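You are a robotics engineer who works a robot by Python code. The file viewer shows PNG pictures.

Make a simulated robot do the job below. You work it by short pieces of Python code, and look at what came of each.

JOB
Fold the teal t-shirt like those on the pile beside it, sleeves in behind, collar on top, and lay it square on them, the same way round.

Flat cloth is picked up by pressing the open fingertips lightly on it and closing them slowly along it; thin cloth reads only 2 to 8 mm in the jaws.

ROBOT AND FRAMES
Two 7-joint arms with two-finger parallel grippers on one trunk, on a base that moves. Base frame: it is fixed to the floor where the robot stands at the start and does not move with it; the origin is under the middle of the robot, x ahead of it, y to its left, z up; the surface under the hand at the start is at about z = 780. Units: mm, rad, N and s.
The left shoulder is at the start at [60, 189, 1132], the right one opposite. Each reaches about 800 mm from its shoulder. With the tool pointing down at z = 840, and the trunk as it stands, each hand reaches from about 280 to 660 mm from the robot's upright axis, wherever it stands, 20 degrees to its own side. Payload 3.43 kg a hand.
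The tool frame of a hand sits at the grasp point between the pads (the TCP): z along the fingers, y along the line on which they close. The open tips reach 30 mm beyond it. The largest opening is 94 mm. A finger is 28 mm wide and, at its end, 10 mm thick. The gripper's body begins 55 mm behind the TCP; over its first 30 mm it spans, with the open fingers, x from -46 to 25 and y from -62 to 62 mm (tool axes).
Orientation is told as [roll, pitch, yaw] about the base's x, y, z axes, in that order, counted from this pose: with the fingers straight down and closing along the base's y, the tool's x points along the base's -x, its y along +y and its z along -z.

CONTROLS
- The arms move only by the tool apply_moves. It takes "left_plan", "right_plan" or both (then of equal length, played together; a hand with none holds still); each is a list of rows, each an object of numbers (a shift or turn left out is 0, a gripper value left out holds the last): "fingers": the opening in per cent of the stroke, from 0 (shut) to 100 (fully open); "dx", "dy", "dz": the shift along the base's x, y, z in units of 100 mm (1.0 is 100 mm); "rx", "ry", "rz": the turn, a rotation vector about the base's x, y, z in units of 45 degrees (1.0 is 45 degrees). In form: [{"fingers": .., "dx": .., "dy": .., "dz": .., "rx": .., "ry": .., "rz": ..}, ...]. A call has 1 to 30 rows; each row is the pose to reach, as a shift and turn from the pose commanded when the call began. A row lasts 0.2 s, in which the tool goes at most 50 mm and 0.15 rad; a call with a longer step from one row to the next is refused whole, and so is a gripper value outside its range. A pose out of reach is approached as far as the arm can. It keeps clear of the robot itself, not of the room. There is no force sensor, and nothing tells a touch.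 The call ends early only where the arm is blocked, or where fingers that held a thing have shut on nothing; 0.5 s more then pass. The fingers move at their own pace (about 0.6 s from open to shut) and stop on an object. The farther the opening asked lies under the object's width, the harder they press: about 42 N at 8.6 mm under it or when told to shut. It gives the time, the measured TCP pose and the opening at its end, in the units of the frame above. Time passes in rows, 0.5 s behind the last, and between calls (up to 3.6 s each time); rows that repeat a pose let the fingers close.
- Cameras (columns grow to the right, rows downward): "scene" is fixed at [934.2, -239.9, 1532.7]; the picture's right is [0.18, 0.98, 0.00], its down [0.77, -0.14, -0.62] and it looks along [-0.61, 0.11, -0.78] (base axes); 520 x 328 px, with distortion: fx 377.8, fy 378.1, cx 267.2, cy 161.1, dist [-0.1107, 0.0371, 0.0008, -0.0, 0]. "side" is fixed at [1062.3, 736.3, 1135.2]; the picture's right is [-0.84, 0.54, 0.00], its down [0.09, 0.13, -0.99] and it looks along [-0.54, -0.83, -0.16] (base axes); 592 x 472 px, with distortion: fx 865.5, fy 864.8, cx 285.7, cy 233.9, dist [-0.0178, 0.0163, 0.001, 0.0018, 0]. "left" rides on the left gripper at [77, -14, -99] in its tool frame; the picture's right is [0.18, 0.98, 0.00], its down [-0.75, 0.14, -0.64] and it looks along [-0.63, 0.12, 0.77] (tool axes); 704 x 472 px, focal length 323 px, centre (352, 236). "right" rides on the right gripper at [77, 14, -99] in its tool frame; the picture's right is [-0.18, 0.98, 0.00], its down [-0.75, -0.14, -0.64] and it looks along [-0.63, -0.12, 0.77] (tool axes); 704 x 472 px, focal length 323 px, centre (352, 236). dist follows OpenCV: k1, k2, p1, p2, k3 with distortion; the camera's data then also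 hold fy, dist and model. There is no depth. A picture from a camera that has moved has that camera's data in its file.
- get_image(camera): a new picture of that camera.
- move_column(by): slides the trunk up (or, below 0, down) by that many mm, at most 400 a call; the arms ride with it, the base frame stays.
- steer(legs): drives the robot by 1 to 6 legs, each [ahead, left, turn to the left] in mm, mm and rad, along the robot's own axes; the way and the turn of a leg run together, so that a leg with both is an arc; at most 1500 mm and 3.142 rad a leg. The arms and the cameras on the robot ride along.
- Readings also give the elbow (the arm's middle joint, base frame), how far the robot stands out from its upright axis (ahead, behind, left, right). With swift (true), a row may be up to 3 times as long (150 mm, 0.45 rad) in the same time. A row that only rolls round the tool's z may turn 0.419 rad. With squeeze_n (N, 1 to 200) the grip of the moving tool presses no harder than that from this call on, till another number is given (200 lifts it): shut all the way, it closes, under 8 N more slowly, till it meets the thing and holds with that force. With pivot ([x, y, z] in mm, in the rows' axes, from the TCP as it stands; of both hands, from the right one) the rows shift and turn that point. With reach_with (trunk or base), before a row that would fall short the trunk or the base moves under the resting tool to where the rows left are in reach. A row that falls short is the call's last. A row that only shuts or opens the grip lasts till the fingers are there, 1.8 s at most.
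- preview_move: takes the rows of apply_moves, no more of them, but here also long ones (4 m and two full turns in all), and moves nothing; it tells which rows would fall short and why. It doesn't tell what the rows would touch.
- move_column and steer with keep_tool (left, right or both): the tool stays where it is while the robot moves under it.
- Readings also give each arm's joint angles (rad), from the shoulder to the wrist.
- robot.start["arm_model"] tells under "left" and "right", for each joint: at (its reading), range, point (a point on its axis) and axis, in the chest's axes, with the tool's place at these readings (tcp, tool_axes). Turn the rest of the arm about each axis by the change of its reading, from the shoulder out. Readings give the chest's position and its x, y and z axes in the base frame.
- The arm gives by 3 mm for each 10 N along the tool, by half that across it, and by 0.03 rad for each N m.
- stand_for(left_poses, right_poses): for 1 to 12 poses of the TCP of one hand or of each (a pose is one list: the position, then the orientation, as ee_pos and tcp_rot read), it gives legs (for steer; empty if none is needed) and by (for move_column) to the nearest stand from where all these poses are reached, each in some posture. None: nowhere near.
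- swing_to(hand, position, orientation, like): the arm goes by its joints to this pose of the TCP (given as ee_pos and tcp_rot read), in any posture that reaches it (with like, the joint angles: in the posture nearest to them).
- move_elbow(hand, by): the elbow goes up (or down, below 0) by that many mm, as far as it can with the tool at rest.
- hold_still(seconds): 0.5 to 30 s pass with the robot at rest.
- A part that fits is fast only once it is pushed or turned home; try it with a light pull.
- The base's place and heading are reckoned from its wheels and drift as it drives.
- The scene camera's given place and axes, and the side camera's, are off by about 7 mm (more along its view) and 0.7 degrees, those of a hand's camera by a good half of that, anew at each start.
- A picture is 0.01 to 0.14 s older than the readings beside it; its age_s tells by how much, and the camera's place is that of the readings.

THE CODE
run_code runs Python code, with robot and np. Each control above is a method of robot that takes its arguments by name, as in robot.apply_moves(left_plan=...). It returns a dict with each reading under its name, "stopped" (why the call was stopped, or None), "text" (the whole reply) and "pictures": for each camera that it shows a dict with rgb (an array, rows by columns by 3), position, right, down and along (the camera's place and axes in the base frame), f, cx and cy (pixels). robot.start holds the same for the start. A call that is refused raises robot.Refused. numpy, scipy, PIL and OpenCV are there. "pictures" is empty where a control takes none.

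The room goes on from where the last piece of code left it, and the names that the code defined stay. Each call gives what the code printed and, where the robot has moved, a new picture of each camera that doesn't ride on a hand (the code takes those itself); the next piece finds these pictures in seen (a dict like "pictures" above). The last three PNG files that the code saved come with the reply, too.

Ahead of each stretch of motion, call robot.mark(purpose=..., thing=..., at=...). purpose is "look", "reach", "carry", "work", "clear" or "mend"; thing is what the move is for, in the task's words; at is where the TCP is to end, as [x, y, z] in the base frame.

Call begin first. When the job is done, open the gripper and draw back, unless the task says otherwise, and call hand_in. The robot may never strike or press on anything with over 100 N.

Request:
begin()

```text
The code runs in /workdir/runs/start0.
time: 0.0
left_ee_pos: [409.2, 35.4, 1078.8]
left_tcp_rot: [0.0, 0.002, -0.005]
left_opening: 94.0
left_joint angles: [-0.414, 0.248, 0.211, 1.731, 0.0, 0.953, 0.407]
left_elbow: [188.0, 133.0, 1413.0]
right_ee_pos: [282.3, -306.3, 1110.8]
right_tcp_rot: [-0.002, -0.005, -0.007]
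right_opening: 94.0
right_joint angles: [0.485, -0.168, 0.175, 2.19, 0.002, 0.935, -0.48]
right_elbow: [68.2, -193.0, 1447.0]
trunk travel left (down, up): [-704.0, 286.0]
robot x, y, heading: [0.8, 1.7, -0.001]
stands out: [460.0, 230.0, 270.0, 370.0]
chest position: [1.1, -0.8, 1132.0]
chest axes: [[1.0, 0.0, -0.0008], [0.0, 1.0, 0.0006], [0.0008, -0.0006, 1.0]]
at 0 s; pictures: scene, side
```

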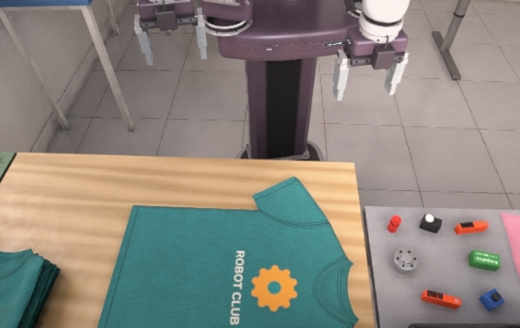

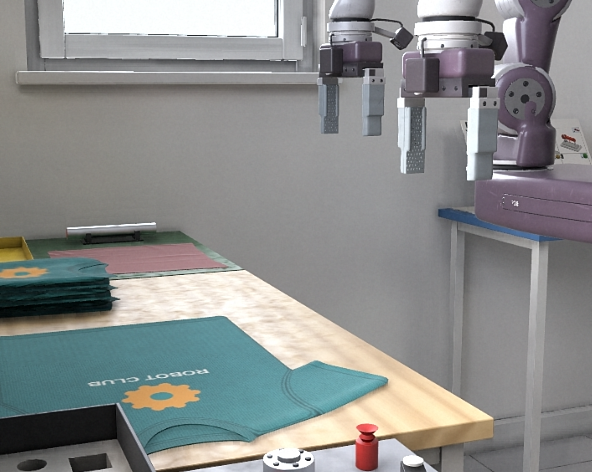

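```python
from PIL import Image
import cv2, json
def sv(p,name,s=1):
    im=Image.fromarray(p['rgb'])
    if s!=1: im=im.resize((int(im.width*s),int(im.height*s)),Image.BICUBIC)
    im.save(name)
r=robot.get_image(camera='left'); print(r.keys()); print(r['text'])
L0=r['pictures']['left']; 
R0=robot.get_image(camera='right')['pictures']['right']
S0=robot.get_image(camera='scene')['pictures']['scene']
D0=robot.get_image(camera='side')['pictures']['side']
print({k:v for k,v in L0.items() if k!='rgb'})
print({k:v for k,v in S0.items() if k!='rgb'})
print(robot.start['arm_model'])
sv(L0,'l.png',1.5);sv(R0,'r.png',1.5);sv(S0,'s.png',2.5)
```

```text
dict_keys(['stopped', 'text', 'taken', 'pictures'])
taken
{'position': array([ 332.4,   21.8, 1177.8]), 'right': array([-1.789e-01,  9.838e-01,  2.000e-04]), 'down': array([0.7554, 0.1372, 0.6407]), 'along': array([ 0.6304,  0.1147, -0.7678]), 'f': 323.0, 'cx': 352.0, 'cy': 236.0, 'age_s': 0.026}
{'position': array([ 934.2, -239.9, 1532.7]), 'right': array([0.1831, 0.9831, 0.    ]), 'down': array([ 0.7679, -0.143 , -0.6244]), 'along': array([-0.6139,  0.1143, -0.7811]), 'f': 377.8, 'cx': 267.2, 'cy': 161.1, 'fy': 378.1, 'dist': array([-0.1107,  0.0371,  0.0008, -0.    ,  0.    ]), 'model': 'radial', 'age_s': 0.027}
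{'left': {'at': [-0.41294, 0.24731, 0.21101, 1.73154, 0.0007, 0.95243, 0.40736], 'range': [[-2.25147, 2.25147], [-0.31416, 2.70526], [-0.45379, 1.65806], [0.03491, 2.56563], [-2.86234, 2.86234], [-2.00713, 0.95993], [-3.00197, 3.00197]], 'point': [[59.2, 189.4, -99.7], [59.1, 189.5, 0.3], [94.5, 174.0, 154.3], [187.3, 133.4, 281.4], [270.3, 97.0, 259.5], [407.6, 36.9, 152.9], [407.6, 36.8, 82.9]], 'axis': [[-0.0008, 0.0006, 1.0], [0.4012, 0.916, -0.0002], [0.4012, 0.916, -0.0002], [0.4012, 0.916, -0.0002], [-0.7464, 0.3271, 0.5796], [0.4009, 0.9161, -0.0008], [0.0001, 0.0008, 1.0]], 'slides': [False, False, False, False, False, False, False], 'tcp': [407.5, 36.7, -52.1], 'tool_axes': [[-1.0, 0.0051, 0.0001], [0.0051, 1.0, -0.0008], [-0.0001, -0.0008, -1.0]]}, 'right': {'at': [0.48607, -0.16668, 0.17471, 2.19091, 0.00105, 0.9355, -0.47962], 'range': [[-2.25147, 2.25147], [-0.31416, 2.70526], [-0.45379, 1.65806], [0.03491, 2.56563], [-2.86234, 2.86234], [-2.00713, 0.95993], [-3.00197, 3.00197]], 'point': [[59.2, -188.2, -99.4], [59.1, -188.2, 0.6], [35.6, -175.8, 157.1], [67.3, -192.4, 315.6], [147.3, -234.7, 292.9], [278.9, -304.3, 185.0], [279.5, -304.5, 115.0]], 'axis': [[0.0008, -0.0006, -1.0], [0.4671, 0.8842, -0.0001], [0.4671, 0.8842, -0.0001], [0.4671, 0.8842, -0.0001], [0.716, -0.3783, -0.5867], [0.4676, 0.8839, 0.0007], [0.0076, -0.0033, -1.0]], 'slides': [False, False, False, False, False, False, False], 'tcp': [280.5, -304.9, -20.0], 'tool_axes': [[-0.9999, 0.007, -0.0077], [0.007, 1.0, -0.0032], [0.0076, -0.0033, -1.0]]}}
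at 0 s; pictures: l.png, r.png, s.png
```

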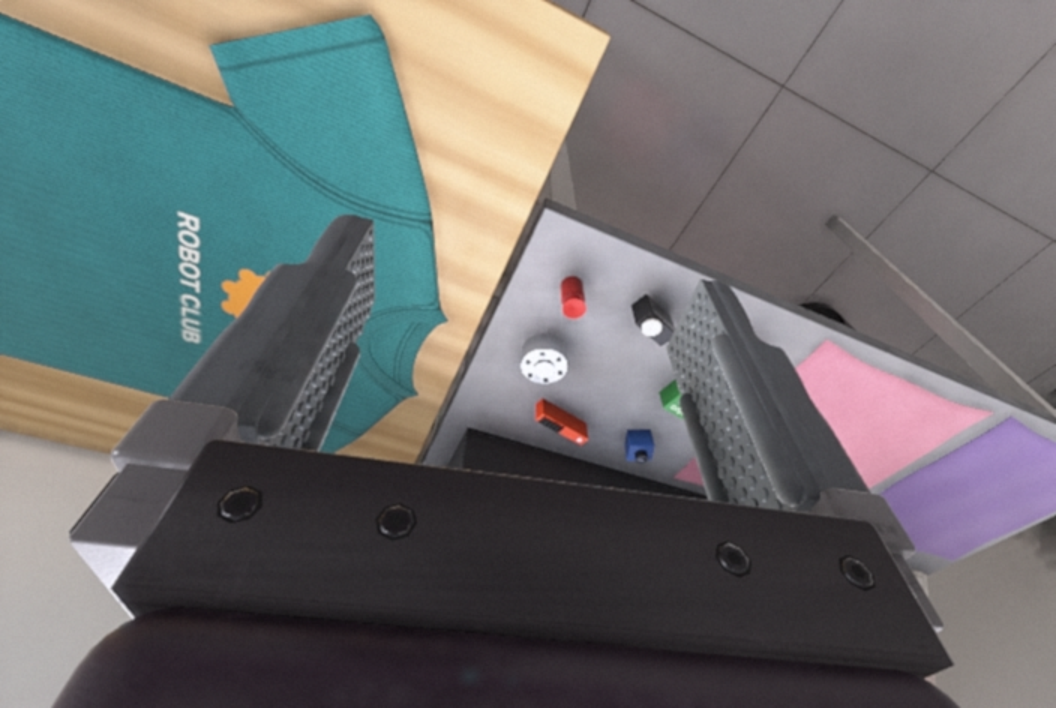

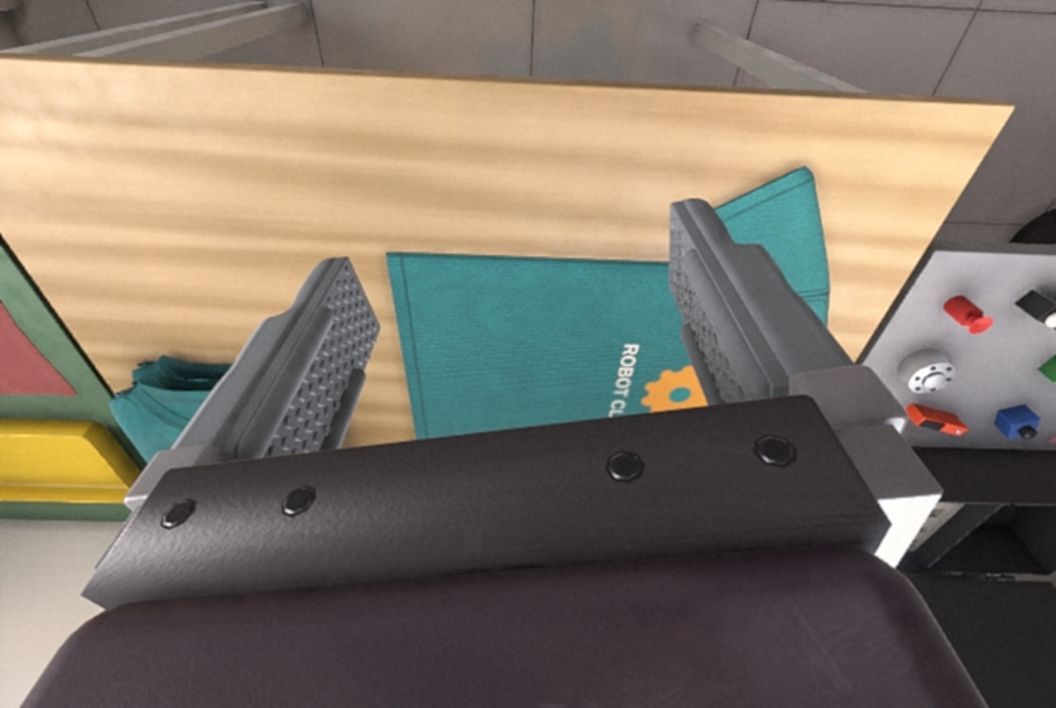

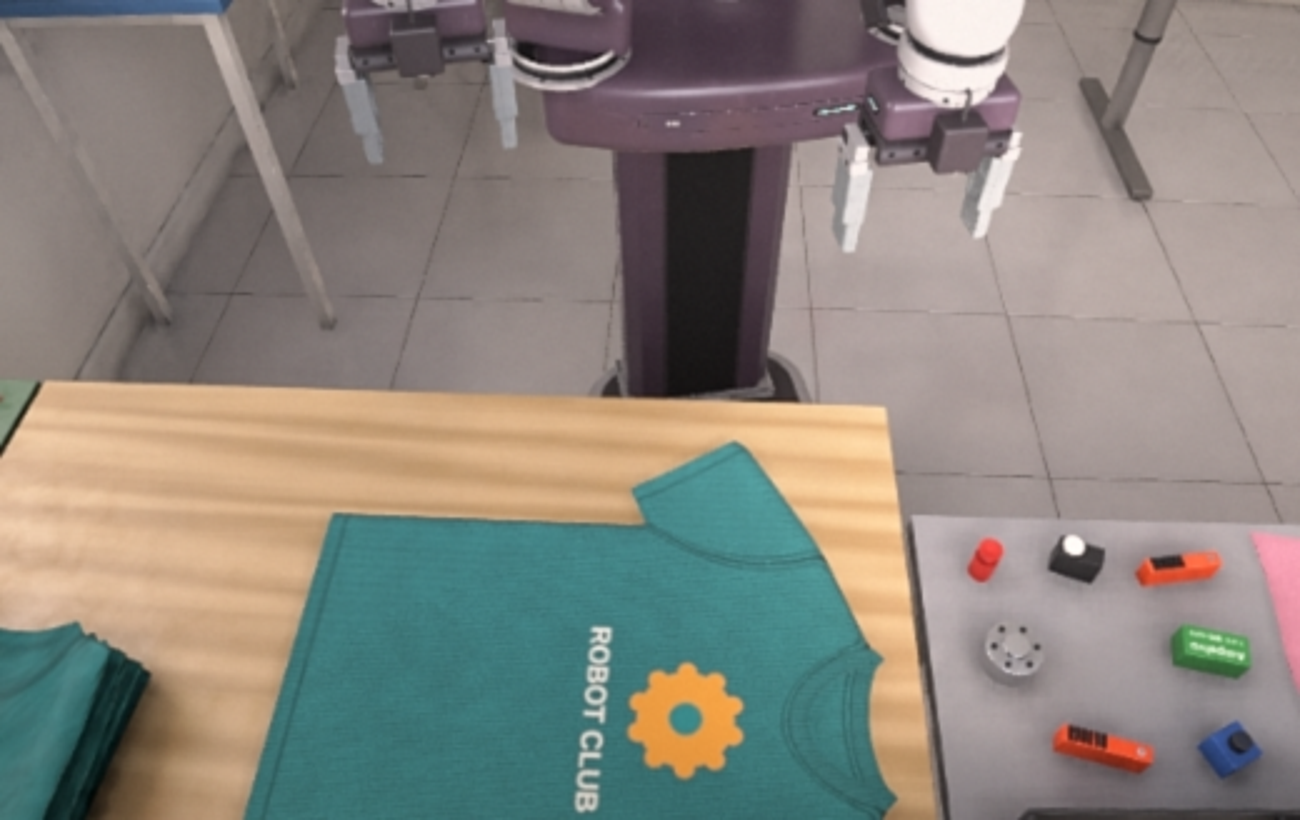

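```python
def proj(p,P):
    P=np.asarray(P,float); d=P-p['position']
    x=d@p['right']; y=d@p['down']; z=d@p['along']
    z=np.where(z<1,np.nan,z)
    x=x/z;y=y/z
    if 'dist' in p:
        k1,k2,p1,p2,k3=p['dist']; r2=x*x+y*y
        c=1+k1*r2+k2*r2**2+k3*r2**3
        x,y=x*c+2*p1*x*y+p2*(r2+2*x*x), y*c+p1*(r2+2*y*y)+2*p2*x*y
    return np.stack([p['f']*x+p['cx'],p.get('fy',p['f'])*y+p['cy']],-1)
def ray(p,uv):
    u,v=uv
    K=np.array([[p['f'],0,p['cx']],[0,p.get('fy',p['f']),p['cy']],[0,0,1.]])
    x,y=cv2.undistortPoints(np.array([[[u,v]]],float),K,np.array(p.get('dist',np.zeros(5)),float))[0,0]
    d=x*p['right']+y*p['down']+p['along']
    return d/np.linalg.norm(d)
def bp(p,uv,z=780):
    d=ray(p,uv); return p['position']+d*(z-p['position'][2])/d[2]
def tri(obs):
    A=np.zeros((3,3));b=np.zeros(3)
    for p,uv in obs:
        d=ray(p,uv);M=np.eye(3)-np.outer(d,d);A+=M;b+=M@p['position']
    X=np.linalg.solve(A,b)
    return X,[np.round(proj(p,X)-uv,1) for p,uv in obs]
def top(p,z=780,xr=(200,1000),yr=(-900,200),s=1.2,grid=True):
    # image: right=+y, down=+x
    ys=np.arange(yr[0],yr[1],1/s);xs=np.arange(xr[0],xr[1],1/s)
    Y,X=np.meshgrid(ys,xs)
    uv=proj(p,np.stack([X,Y,np.full_like(X,z)],-1)).astype(np.float32)
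    uv=np.nan_to_num(uv,nan=-10)
    im=cv2.remap(p['rgb'],uv[...,0],uv[...,1],cv2.INTER_CUBIC)
    im=np.ascontiguousarray(im)
    if grid:
        ov=im.copy()
        for x in range(int(np.ceil(xr[0]/100)*100),xr[1],100):
            r=int((x-xr[0])*s);cv2.line(ov,(0,r),(im.shape[1],r),(255,255,255),1);cv2.putText(im,str(x),(2,r-2),0,0.45,(255,0,0),1);cv2.putText(ov,str(x),(2,r-2),0,0.45,(255,0,0),1)
        for y in range(int(np.ceil(yr[0]/100)*100),yr[1],100):
            c=int((y-yr[0])*s);cv2.line(ov,(c,0),(c,im.shape[0]),(255,255,255),1);cv2.putText(im,str(y),(c+2,12),0,0.45,(255,0,0),1);cv2.putText(ov,str(y),(c+2,12),0,0.45,(255,0,0),1)
        im=cv2.addWeighted(im,0.6,ov,0.4,0)
    return im
def svi(im,n): Image.fromarray(im).save(n)
svi(top(S0),'a.png');svi(top(D0,xr=(200,1100),yr=(-1000,200),s=1),'b.png');svi(top(L0,xr=(200,1100),yr=(-1000,200),s=1),'c.png')
```

```text
at 0 s; pictures: a.png, b.png, c.png
```

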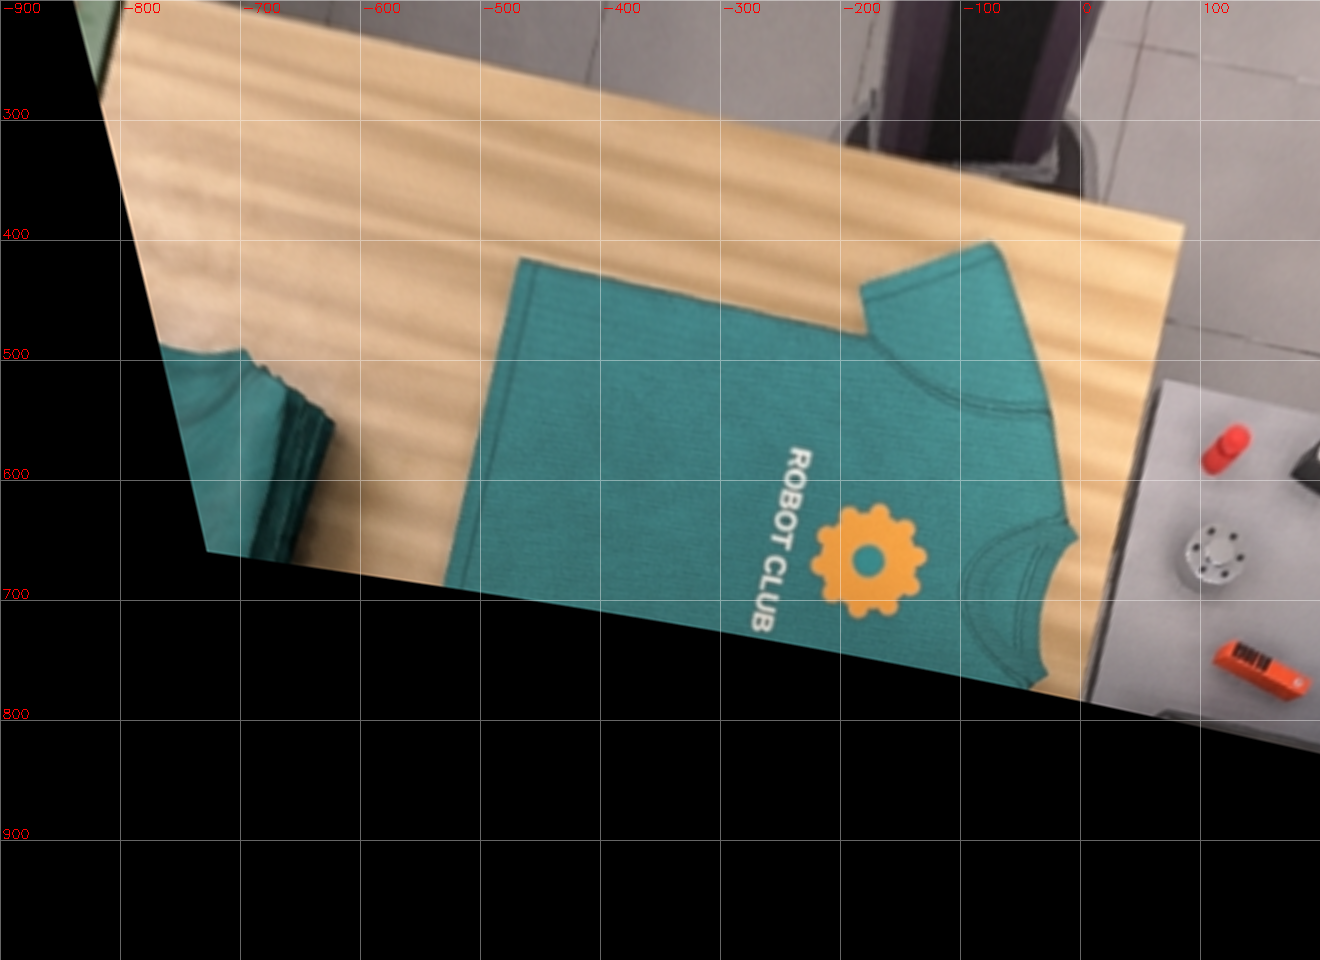

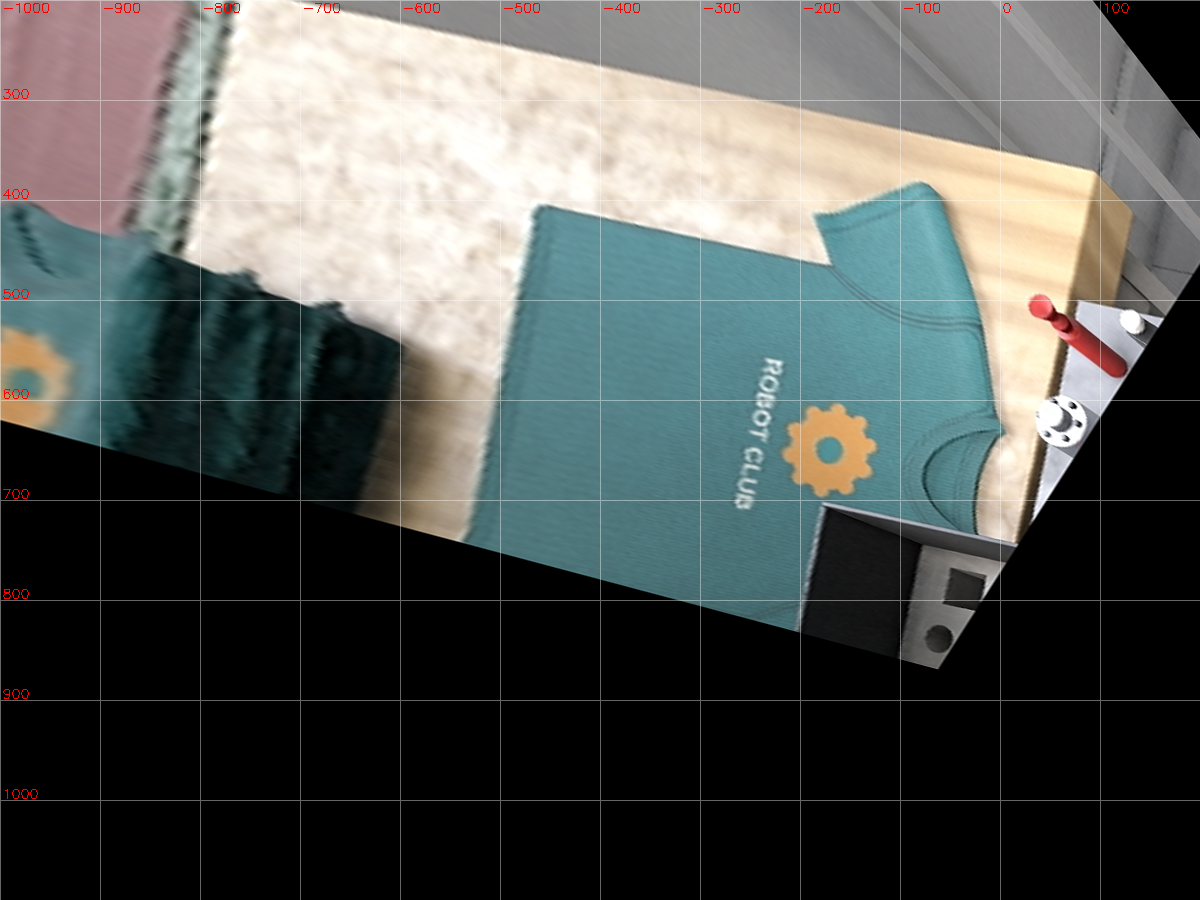

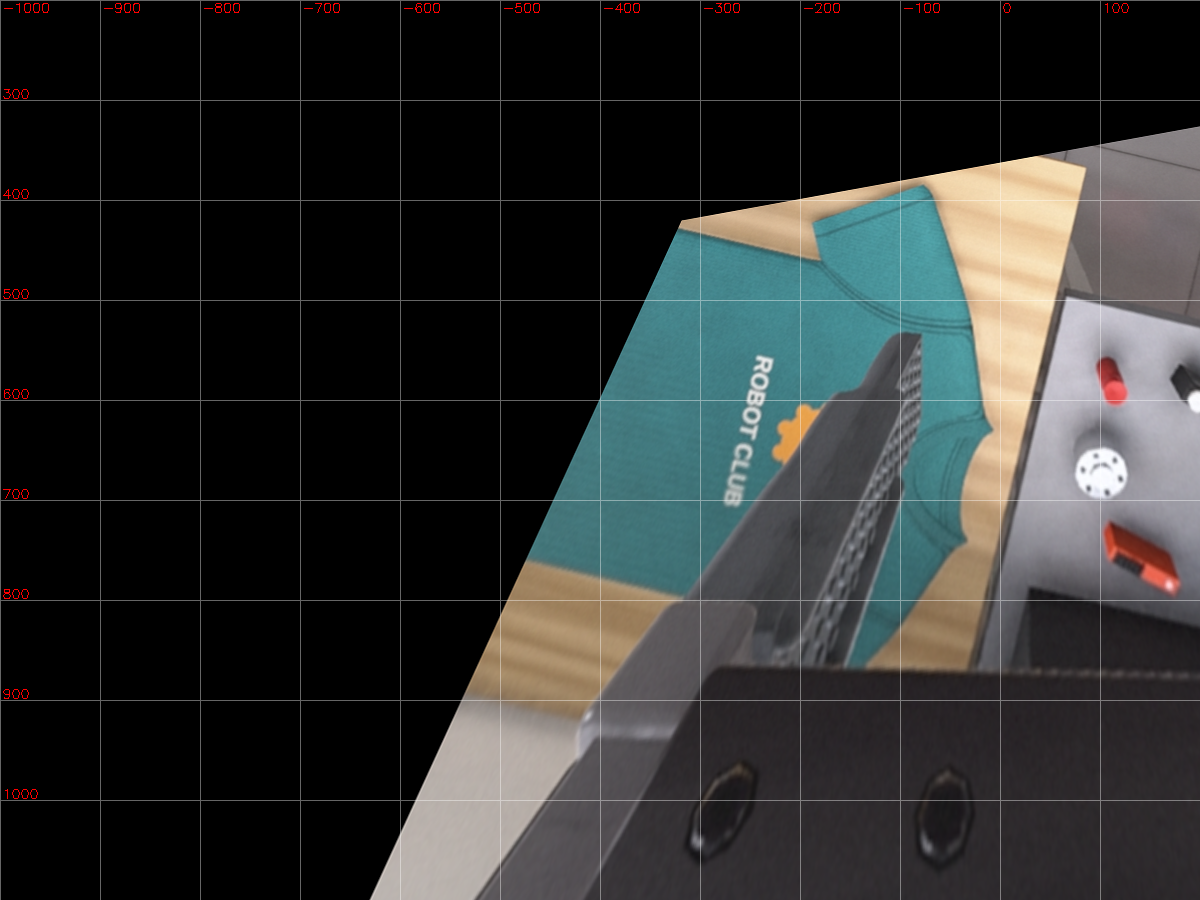

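```python
sv(D0,'a.png',2.2)
svi(cv2.resize(D0['rgb'][230:340,0:180],None,fx=7,fy=7,interpolation=cv2.INTER_CUBIC),'b.png')
svi(top(R0,xr=(200,1100),yr=(-1000,200),s=1),'c.png')
```

```text
at 0 s; pictures: a.png, b.png, c.png
```

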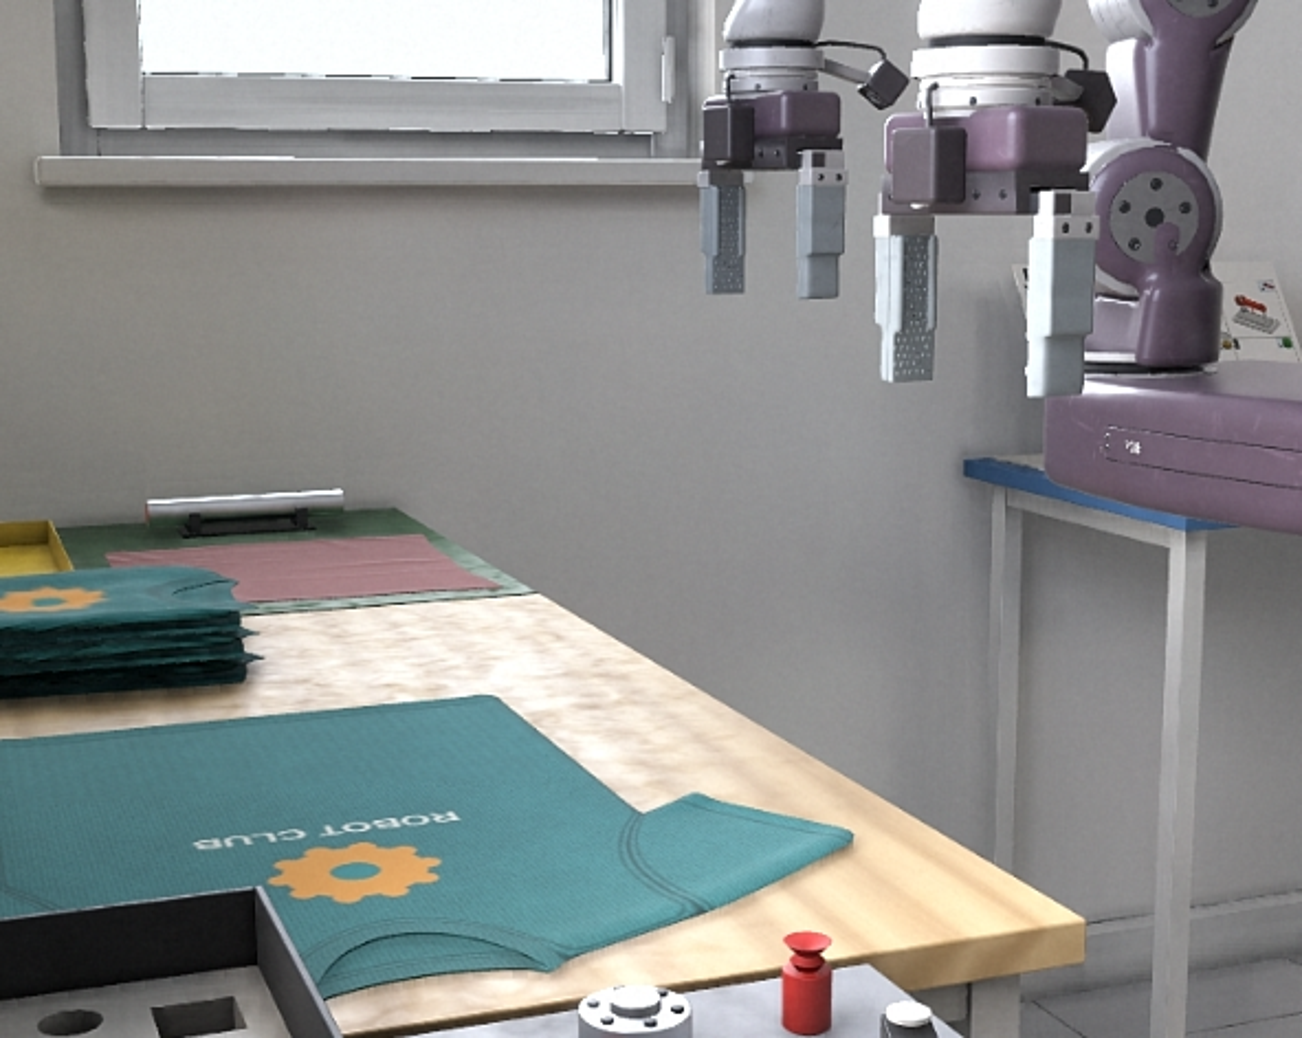

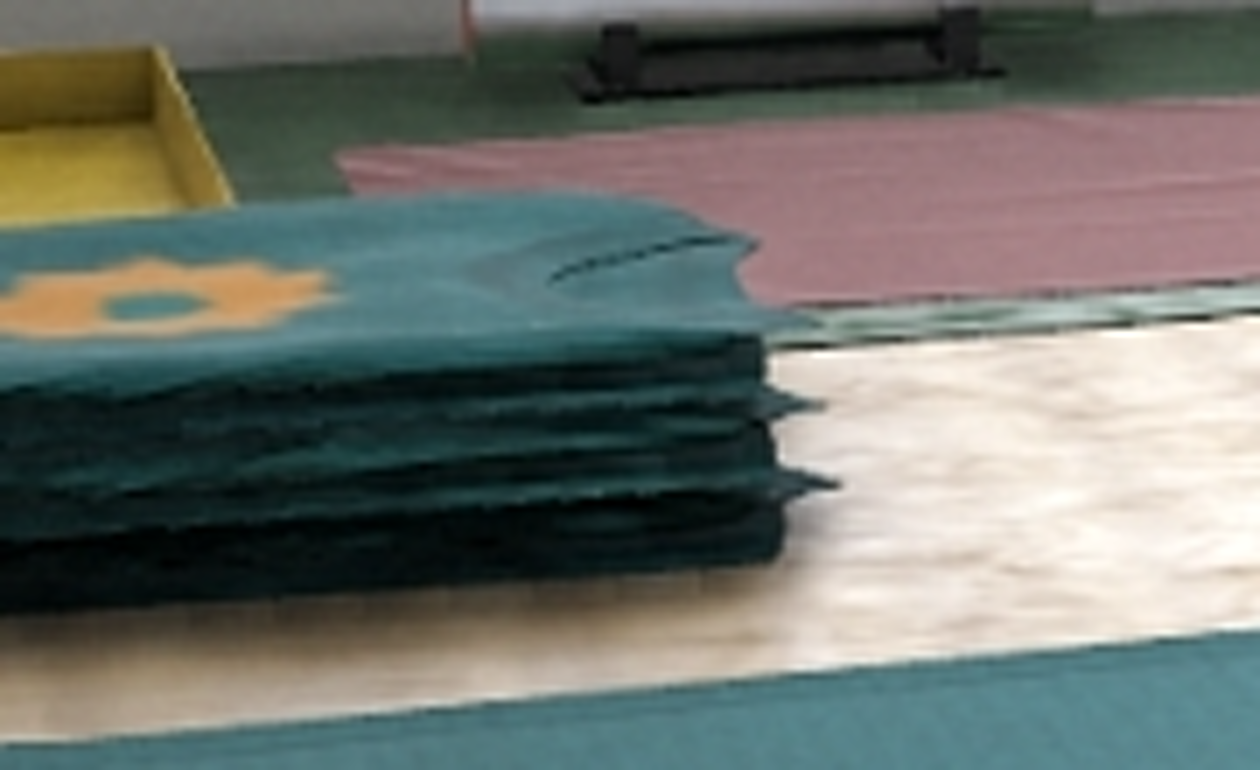

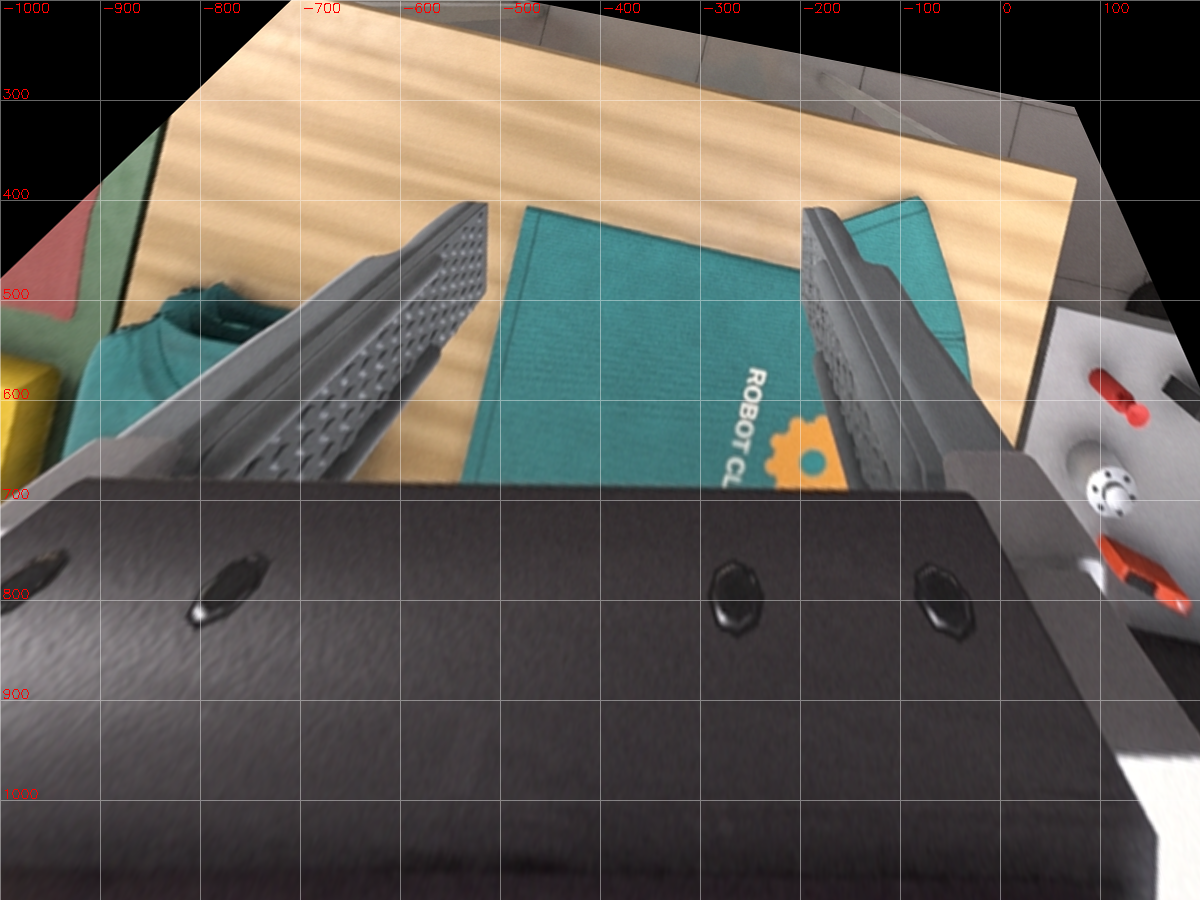

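```python
def tiles(p,pts,R=14,s=8,cols=5):
    out=[]
    for name,(u,v) in pts.items():
        M=np.array([[s,0,-(u-R)*s],[0,s,-(v-R)*s]],float)
        t=cv2.warpAffine(p['rgb'],M,(2*R*s,2*R*s),flags=cv2.INTER_CUBIC)
        c=R*s
        for a,b in [((c-30,c),(c-8,c)),((c+8,c),(c+30,c)),((c,c-30),(c,c-8)),((c,c+8),(c,c+30))]: cv2.line(t,a,b,(255,0,0),1)
        cv2.putText(t,name,(3,14),0,0.5,(255,255,0),1); t[:,-1]=0;t[-1]=0
        out.append(t)
    while len(out)%cols: out.append(np.zeros_like(out[0]))
    return np.vstack([np.hstack(out[i:i+cols]) for i in range(0,len(out),cols)])
oS={'tab':(353.7,162.5),'hem':(133,205.3),'slvA':(252.8,195.2),'pit':(257.8,209.5),'gear':(274,287.3),'colN':(353,263),'colF':(358.5,319.7),'pcolL':(31,248.7),'shN':(328,222),'pileB':(60,269.5)}
oD={'tab':(493,418.5),'hem':(224.5,315.7),'slvA':(316,360.3),'pit':(291.5,369.3),'gear':(161,396),'colN':(252,441),'pcolL':(115,275.5),'pcolR':(108.3,264.3),'pgear':(21.6,273.3),'pileB':(111,309.8)}
oL={'tab':(406,25),'slvA':(140,30),'pit':(155.5,70.5),'colN':(297,213.5),'colF':(278.5,262.5),'shN':(288,146)}
oR={'tab':(676,70.5),'hem':(257.5,168),'gear':(453,263.7),'pcolR':(88,249),'shN':(552,194)}
svi(np.vstack([tiles(S0,oS),tiles(D0,oD)]),'a.png');svi(np.vstack([tiles(L0,oL),tiles(R0,oR)]),'b.png')
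svi(np.vstack([cv2.resize(R0['rgb'][220:320,50:200],None,fx=6,fy=6,interpolation=cv2.INTER_CUBIC),cv2.resize(S0['rgb'][228:328,0:150],None,fx=6,fy=6,interpolation=cv2.INTER_CUBIC)]),'c.png')
```

```text
at 0 s; pictures: a.png, b.png, c.png
```

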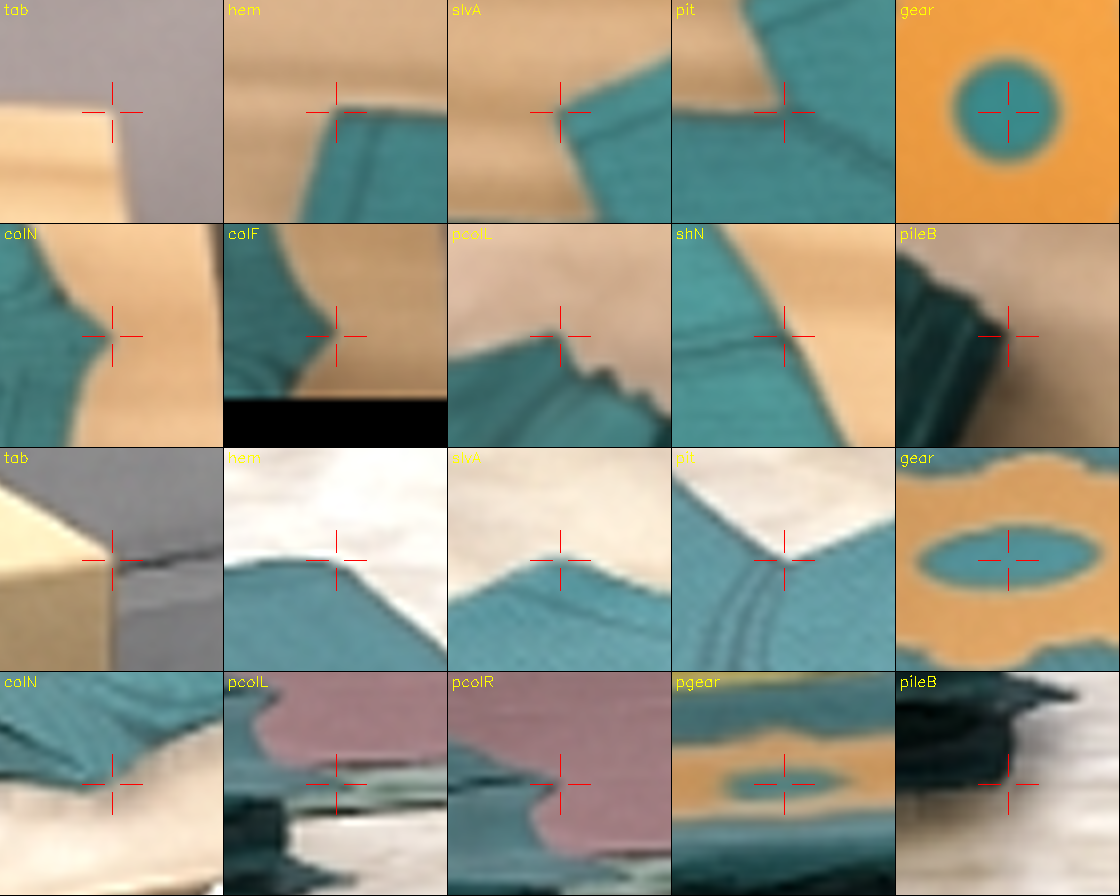

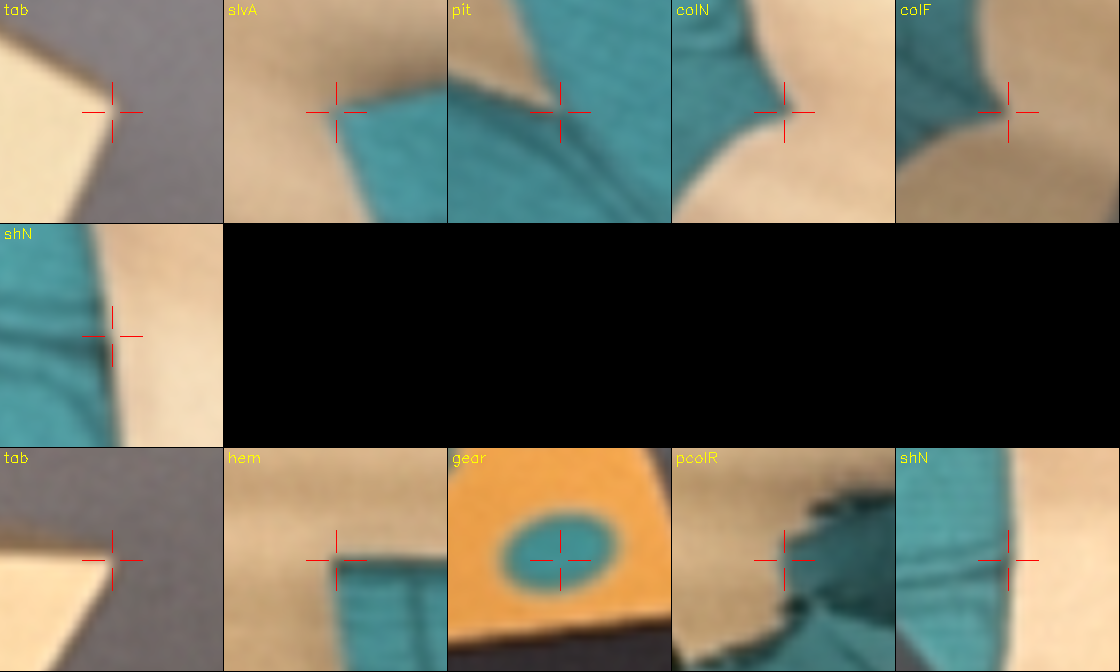

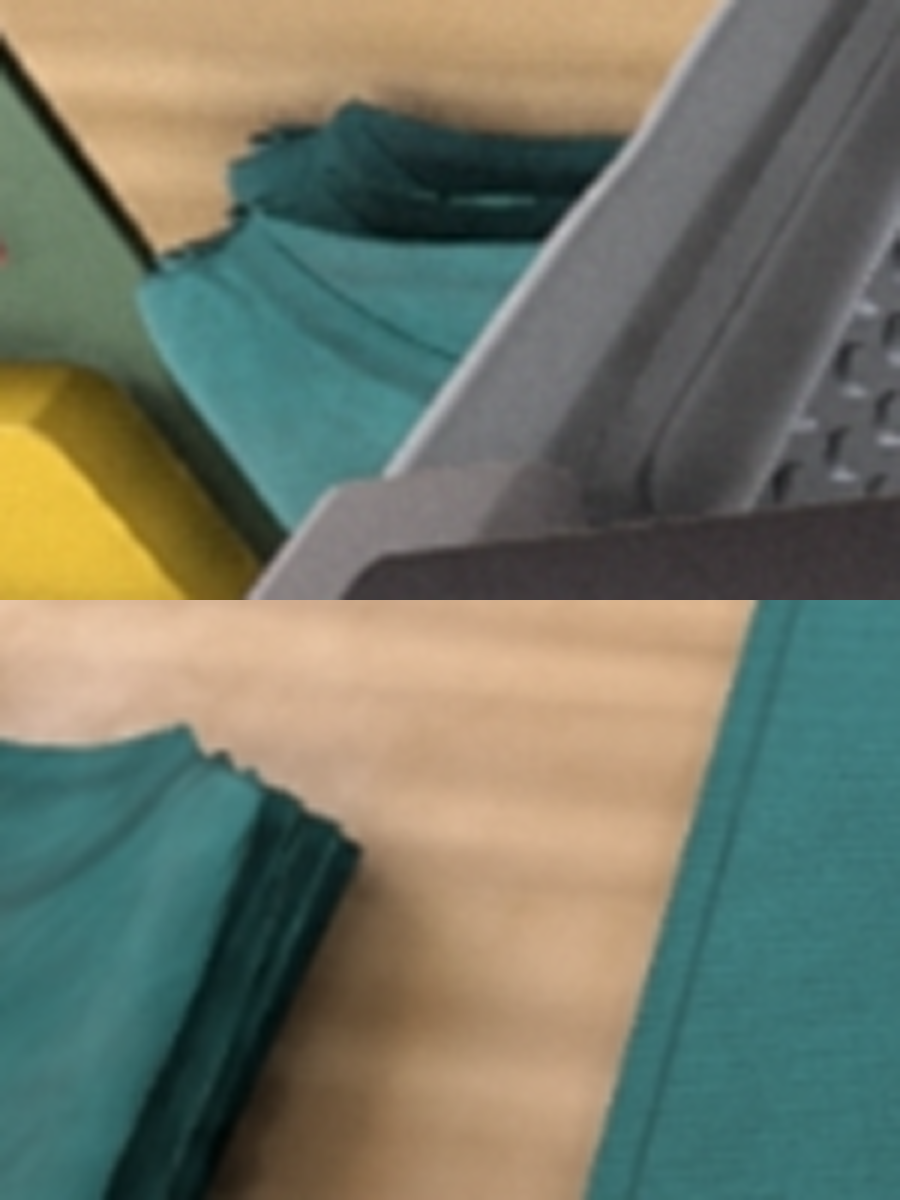

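```python
from scipy.spatial.transform import Rotation as Rot
from scipy.optimize import least_squares
R_0=np.diag([-1.,1,-1])
def toolR(rpy): return Rot.from_euler('xyz',rpy).as_matrix()@R_0
st=robot.start; print([k for k in st.keys()])
def tips(pos,rpy,op):
    R=toolR(rpy);P=[]
    for sy in(-1,1):
        for sx in(-1,1):
            for t in (0,10):
                P.append(np.array(pos)+R@np.array([sx*11,sy*(op/2+t),30]))
    return np.array(P)
def ovl(p,P,box,s=8):
    x0,y0,x1,y1=box
    M=np.array([[s,0,-x0*s],[0,s,-y0*s]],float)
    t=cv2.warpAffine(p['rgb'],M,((x1-x0)*s,(y1-y0)*s),flags=cv2.INTER_CUBIC)
    for q in proj(p,P):
        if np.isfinite(q).all(): cv2.circle(t,(int((q[0]-x0)*s),int((q[1]-y0)*s)),2,(255,0,0),-1)
    return t
TP=np.vstack([tips(st['left_ee_pos'],st['left_tcp_rot'],94),tips(st['right_ee_pos'],st['right_tcp_rot'],94)])
svi(ovl(D0,TP,(310,100,510,200),6),'a.png');svi(ovl(S0,TP,(130,30,410,110),5),'b.png')
svi(np.vstack([ovl(L0,TP,(190,120,520,230),4),ovl(R0,TP,(190,120,520,230),4)]),'c.png')
```

```text
['stopped', 'text', 'time', 'left_ee_pos', 'left_tcp_rot', 'left_opening', 'left_joint angles', 'left_elbow', 'right_ee_pos', 'right_tcp_rot', 'right_opening', 'right_joint angles', 'right_elbow', 'trunk travel left (down, up)', 'robot x, y, heading', 'stands out', 'chest position', 'chest axes', 'pictures', 'arm_model']
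at 0 s; pictures: a.png, b.png, c.png
```

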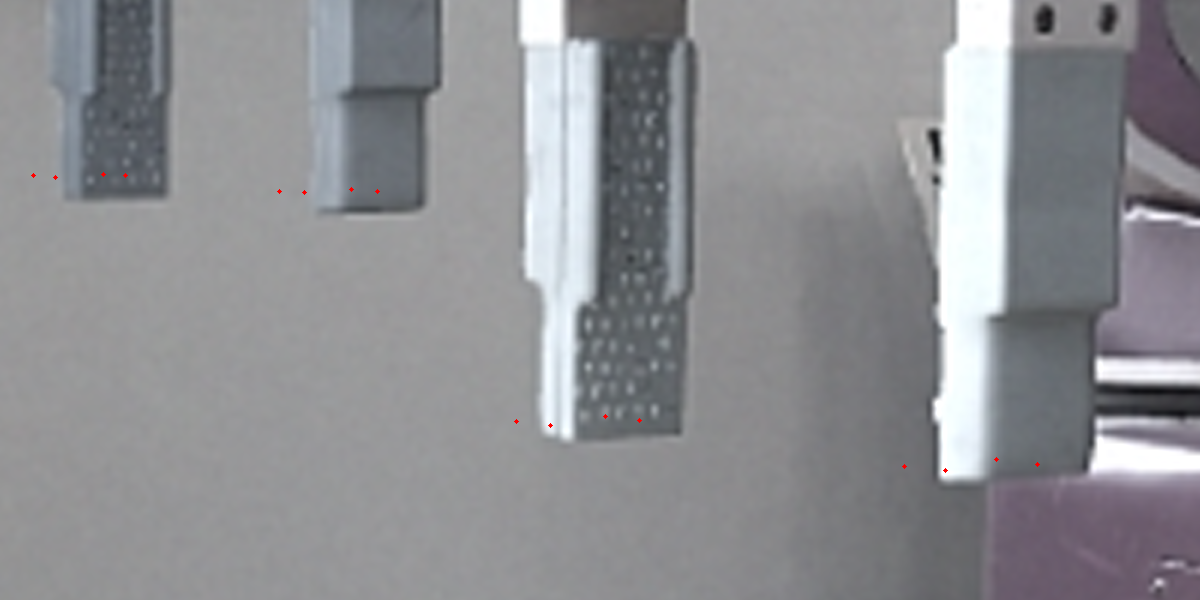

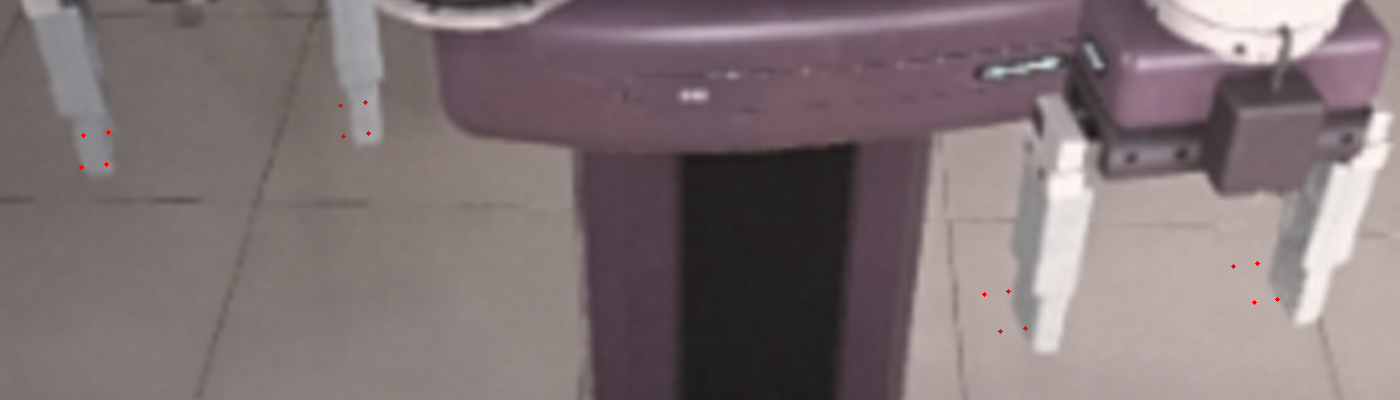

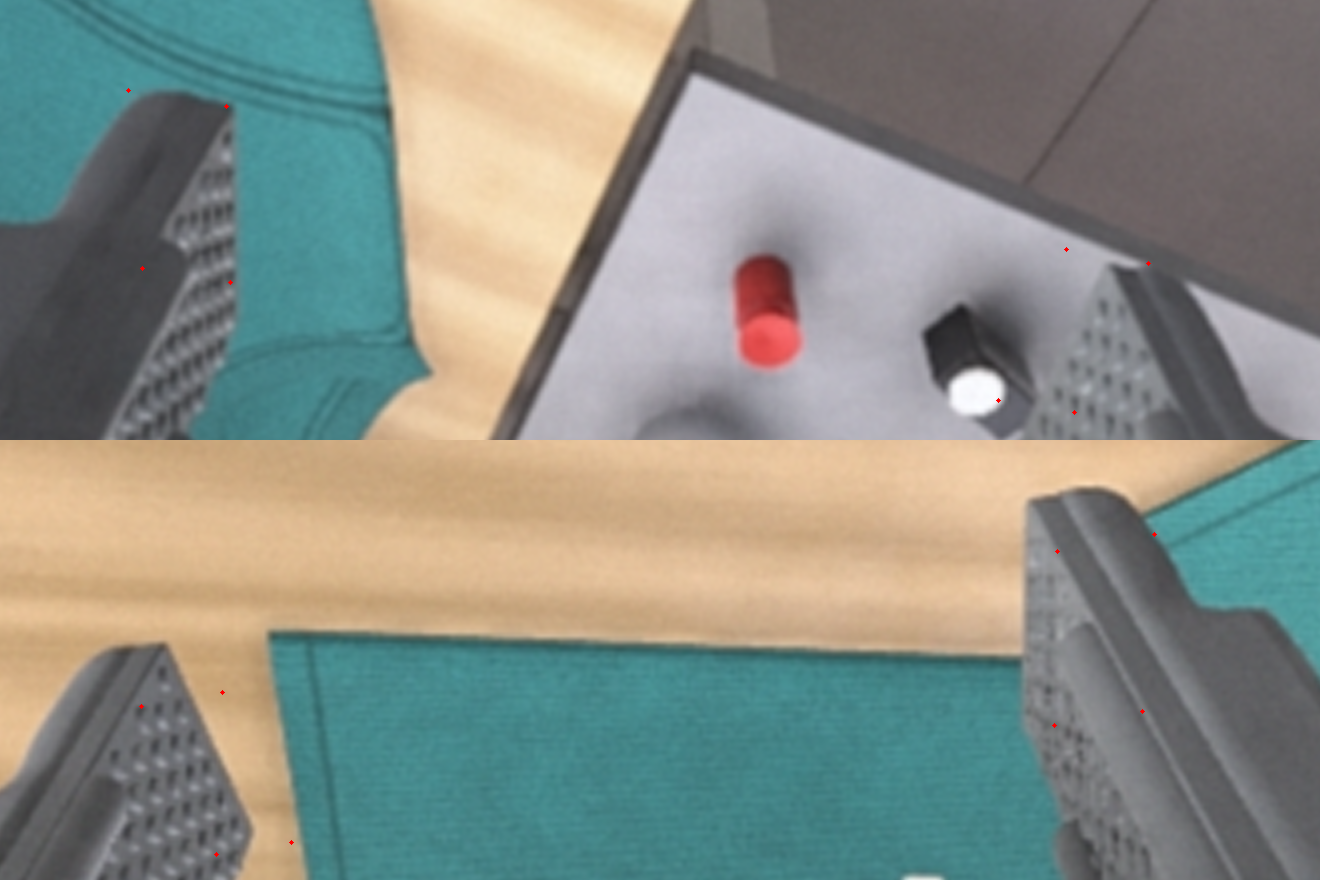

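```python
oS.update(tab=(353.8,162.0),gear=(273.7,287.1),pcolL=(30.8,248.2),hem=(132.6,204.8)); oR.update(gear=(452.7,262.7),pcolR=(91.3,253.8),tab=(676.3,69.7)); oD.pop('hem'); oD.update(gear=(161,395.7),colN=(251.5,441.8))
oL.update(slvA=(139.3,29.5),pit=(154.6,69.8),colN=(298,213.5))
RAW={}
def adj(p,e):
    q=dict(p);Rr=Rot.from_rotvec(e[3:6]).as_matrix()
    q['position']=p['position']+e[:3]
    for k in('right','down','along'): q[k]=Rr@p[k]
    return q
def camR(p): return np.array([p['right'],p['down'],p['along']]).T
def adjc(p,e): # error in camera axes
    C=camR(p); return adj(p,np.r_[C@e[:3],C@e[3:6]])
fo=[('D','right',(-1,-1,0),(83,199)),('D','right',(1,-1,0),(168,197)),('D','left',(-1,-1,0),(572,439)),('D','left',(1,-1,0),(682,433)),('D','right',(-1,1,0),(317,208)),('D','left',(-1,1,0),(941,477)),
('S','right',(-1,-1,4),(100,176)),('S','right',(-1,1,4),(368,145)),('S','left',(-1,-1,4),(1046,353)),('S','left',(-1,1,4),(1307,325)),
('L','left',(1,-1,0),(233,104)),('L','left',(1,1,0),(1112,265)),('L','left',(-1,1,0),(1025,420)),
('R','right',(1,-1,0),(164,203)),('R','right',(-1,-1,0),(252,392)),('R','right',(1,1,0),(1029,60)),('R','right',(-1,1,0),(1024,280))]
org={'D':(310,100,6),'S':(130,30,5),'L':(190,120,4),'R':(190,120,4)}
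OB={'S':oS,'D':oD,'L':oL,'R':oR};C0={'S':S0,'D':D0,'L':L0,'R':R0}
names=sorted({n for o in OB.values() for n in o if sum(n in q for q in OB.values())>=2})
X0=np.array([tri([(C0[c],OB[c][n]) for c in OB if n in OB[c]])[0] for n in names])
def unpack(x):
    E={c:x[6*i:6*i+6] for i,c in enumerate('SDLR')};T={'left':x[24:30],'right':x[30:36]}
    cams={}
    for c in 'SD': cams[c]=adjc(C0[c],E[c])
    for c,h in(('L','left'),('R','right')):
        q=adjc(C0[c],E[c]);tp=np.array(st[h+'_ee_pos']);Rr=Rot.from_rotvec(T[h][3:]).as_matrix()
        cams[c]=adj(q,np.r_[T[h][:3]+(Rr-np.eye(3))@(q['position']-tp),T[h][3:]])
    return E,T,cams,x[36],x[37],x[38:].reshape(-1,3)
def res(x):
    E,T,cams,w,op,X=unpack(x);r=[]
    for c in 'SD': r+=list(E[c][:3]/np.array([5,5,8]))+list(E[c][3:]/0.009)
    for c in 'LR': r+=list(E[c][:3]/3)+list(E[c][3:]/0.006)
    for h in T: r+=list(T[h][:3]/2.2)+list(T[h][3:]/0.005)
    r+=[(w-12)/1,(op-47)/0.7]
    for c,h,(sx,sy,t),uv in fo:
        P=np.array(st[h+'_ee_pos'])+T[h][:3]+Rot.from_rotvec(T[h][3:]).as_matrix()@toolR(st[h+'_tcp_rot'])@np.array([sx*w,sy*(op+t),30])
        o=org[c];r+=list((proj(cams[c],P)-(np.array(uv)/o[2]+o[:2]))/(1.5 if c in 'LR' else 0.7))
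    for i,n in enumerate(names):
        for c in OB:
            if n in OB[c]: r+=list((proj(cams[c],X[i])-OB[c][n])/(0.5 if n in('gear','tab') else 1.0))
    return np.array(r)
sol=least_squares(res,np.r_[np.zeros(36),12,47,X0.ravel()],loss='soft_l1',x_scale='jac')
E,T,cams,w,op,X=unpack(sol.x)
np.set_printoptions(precision=3,suppress=True,linewidth=160)
print(E,T,w,op,np.sqrt(np.mean(sol.fun**2)))
cov=np.linalg.inv(sol.jac.T@sol.jac);sd=np.sqrt(np.diag(cov))[38:].reshape(-1,3)
for n,x,s in zip(names,X,sd): print(n,x.round(1),s.round(1))
print(sol.fun[38:].round(1))
```

```text
{'S': array([-3.024, -3.301, 14.74 ,  0.006, -0.004, -0.005]), 'D': array([-6.885,  0.51 ,  3.924,  0.004, -0.001,  0.003]), 'L': array([-2.328, -2.793,  1.518, -0.002,  0.   , -0.009]), 'R': array([ 4.086,  3.374,  0.414,  0.002,  0.004, -0.009])} {'left': array([ 3.269,  1.43 ,  0.785, -0.001, -0.002,  0.004]), 'right': array([-2.101, -0.21 , -0.532,  0.001,  0.003,  0.005])} 13.252950569211382 48.08722272981006 0.6532570264329309
colF [746.6 -31.5 778.7] [4.2 3.1 3.9]
colN [632.7  -6.8 781. ] [3.7 2.8 2.7]
gear [ 654.6 -180.   783.8] [3.6 2.6 2.7]
hem [ 406.5 -466.8  783.5] [3.8 3.3 4.1]
pcolL [ 514.7 -663.2  831. ] [5.  5.3 4.1]
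pcolR [ 485.8 -770.6  829.1] [4.3 5.4 4. ]
pileB [ 543.5 -618.6  782.5] [4.3 5.  4.1]
pit [ 466.3 -182.   781.6] [3.4 2.6 2.9]
shN [528.5 -30.2 781.1] [3.6 2.6 3.4]
slvA [ 426.8 -186.6  786.6] [3.4 2.6 2.8]
tab [371.6  81.6 779.2] [3.4 2.6 2.6]
[ 0.1 -0.4 -0.1 -0.5  0.2 -0.1 -0.5 -0.3 -0.2  0.6  0.2  0.4  0.4  0.   0.2 -0.1 -0.1  0.  -0.6 -0.5  0.5 -0.4 -0.2 -1.  -0.4  3.2  0.2  0.4 -0.2 -0.3 -0.2
  0.5  0.3 -0.5 -0.3 -0.   0.3  0.1 -0.2 -0.1 -0.3 -0.1  0.5 -0.2 -0.1  0.3  0.  -0.2  0.2 -0.2  0.5  0.1 -0.3  0.1 -0.1  1.5  0.9 -0.3  0.3  0.4 -0.1  0.4
  0.  -0.3 -0.2  0.1 -0.3 -0.5  0.6  0.6 -0.3  0.6  0.6  0.1 -0.7  0.5  0.1 -1.3 -0.  -1.2 -1.1 -0.   0.3 -0.2  0.1  0.2  0.1  0.  -0.1 -0.2  0.1  0.3]
at 0 s; pictures: none, as the robot has not moved
```

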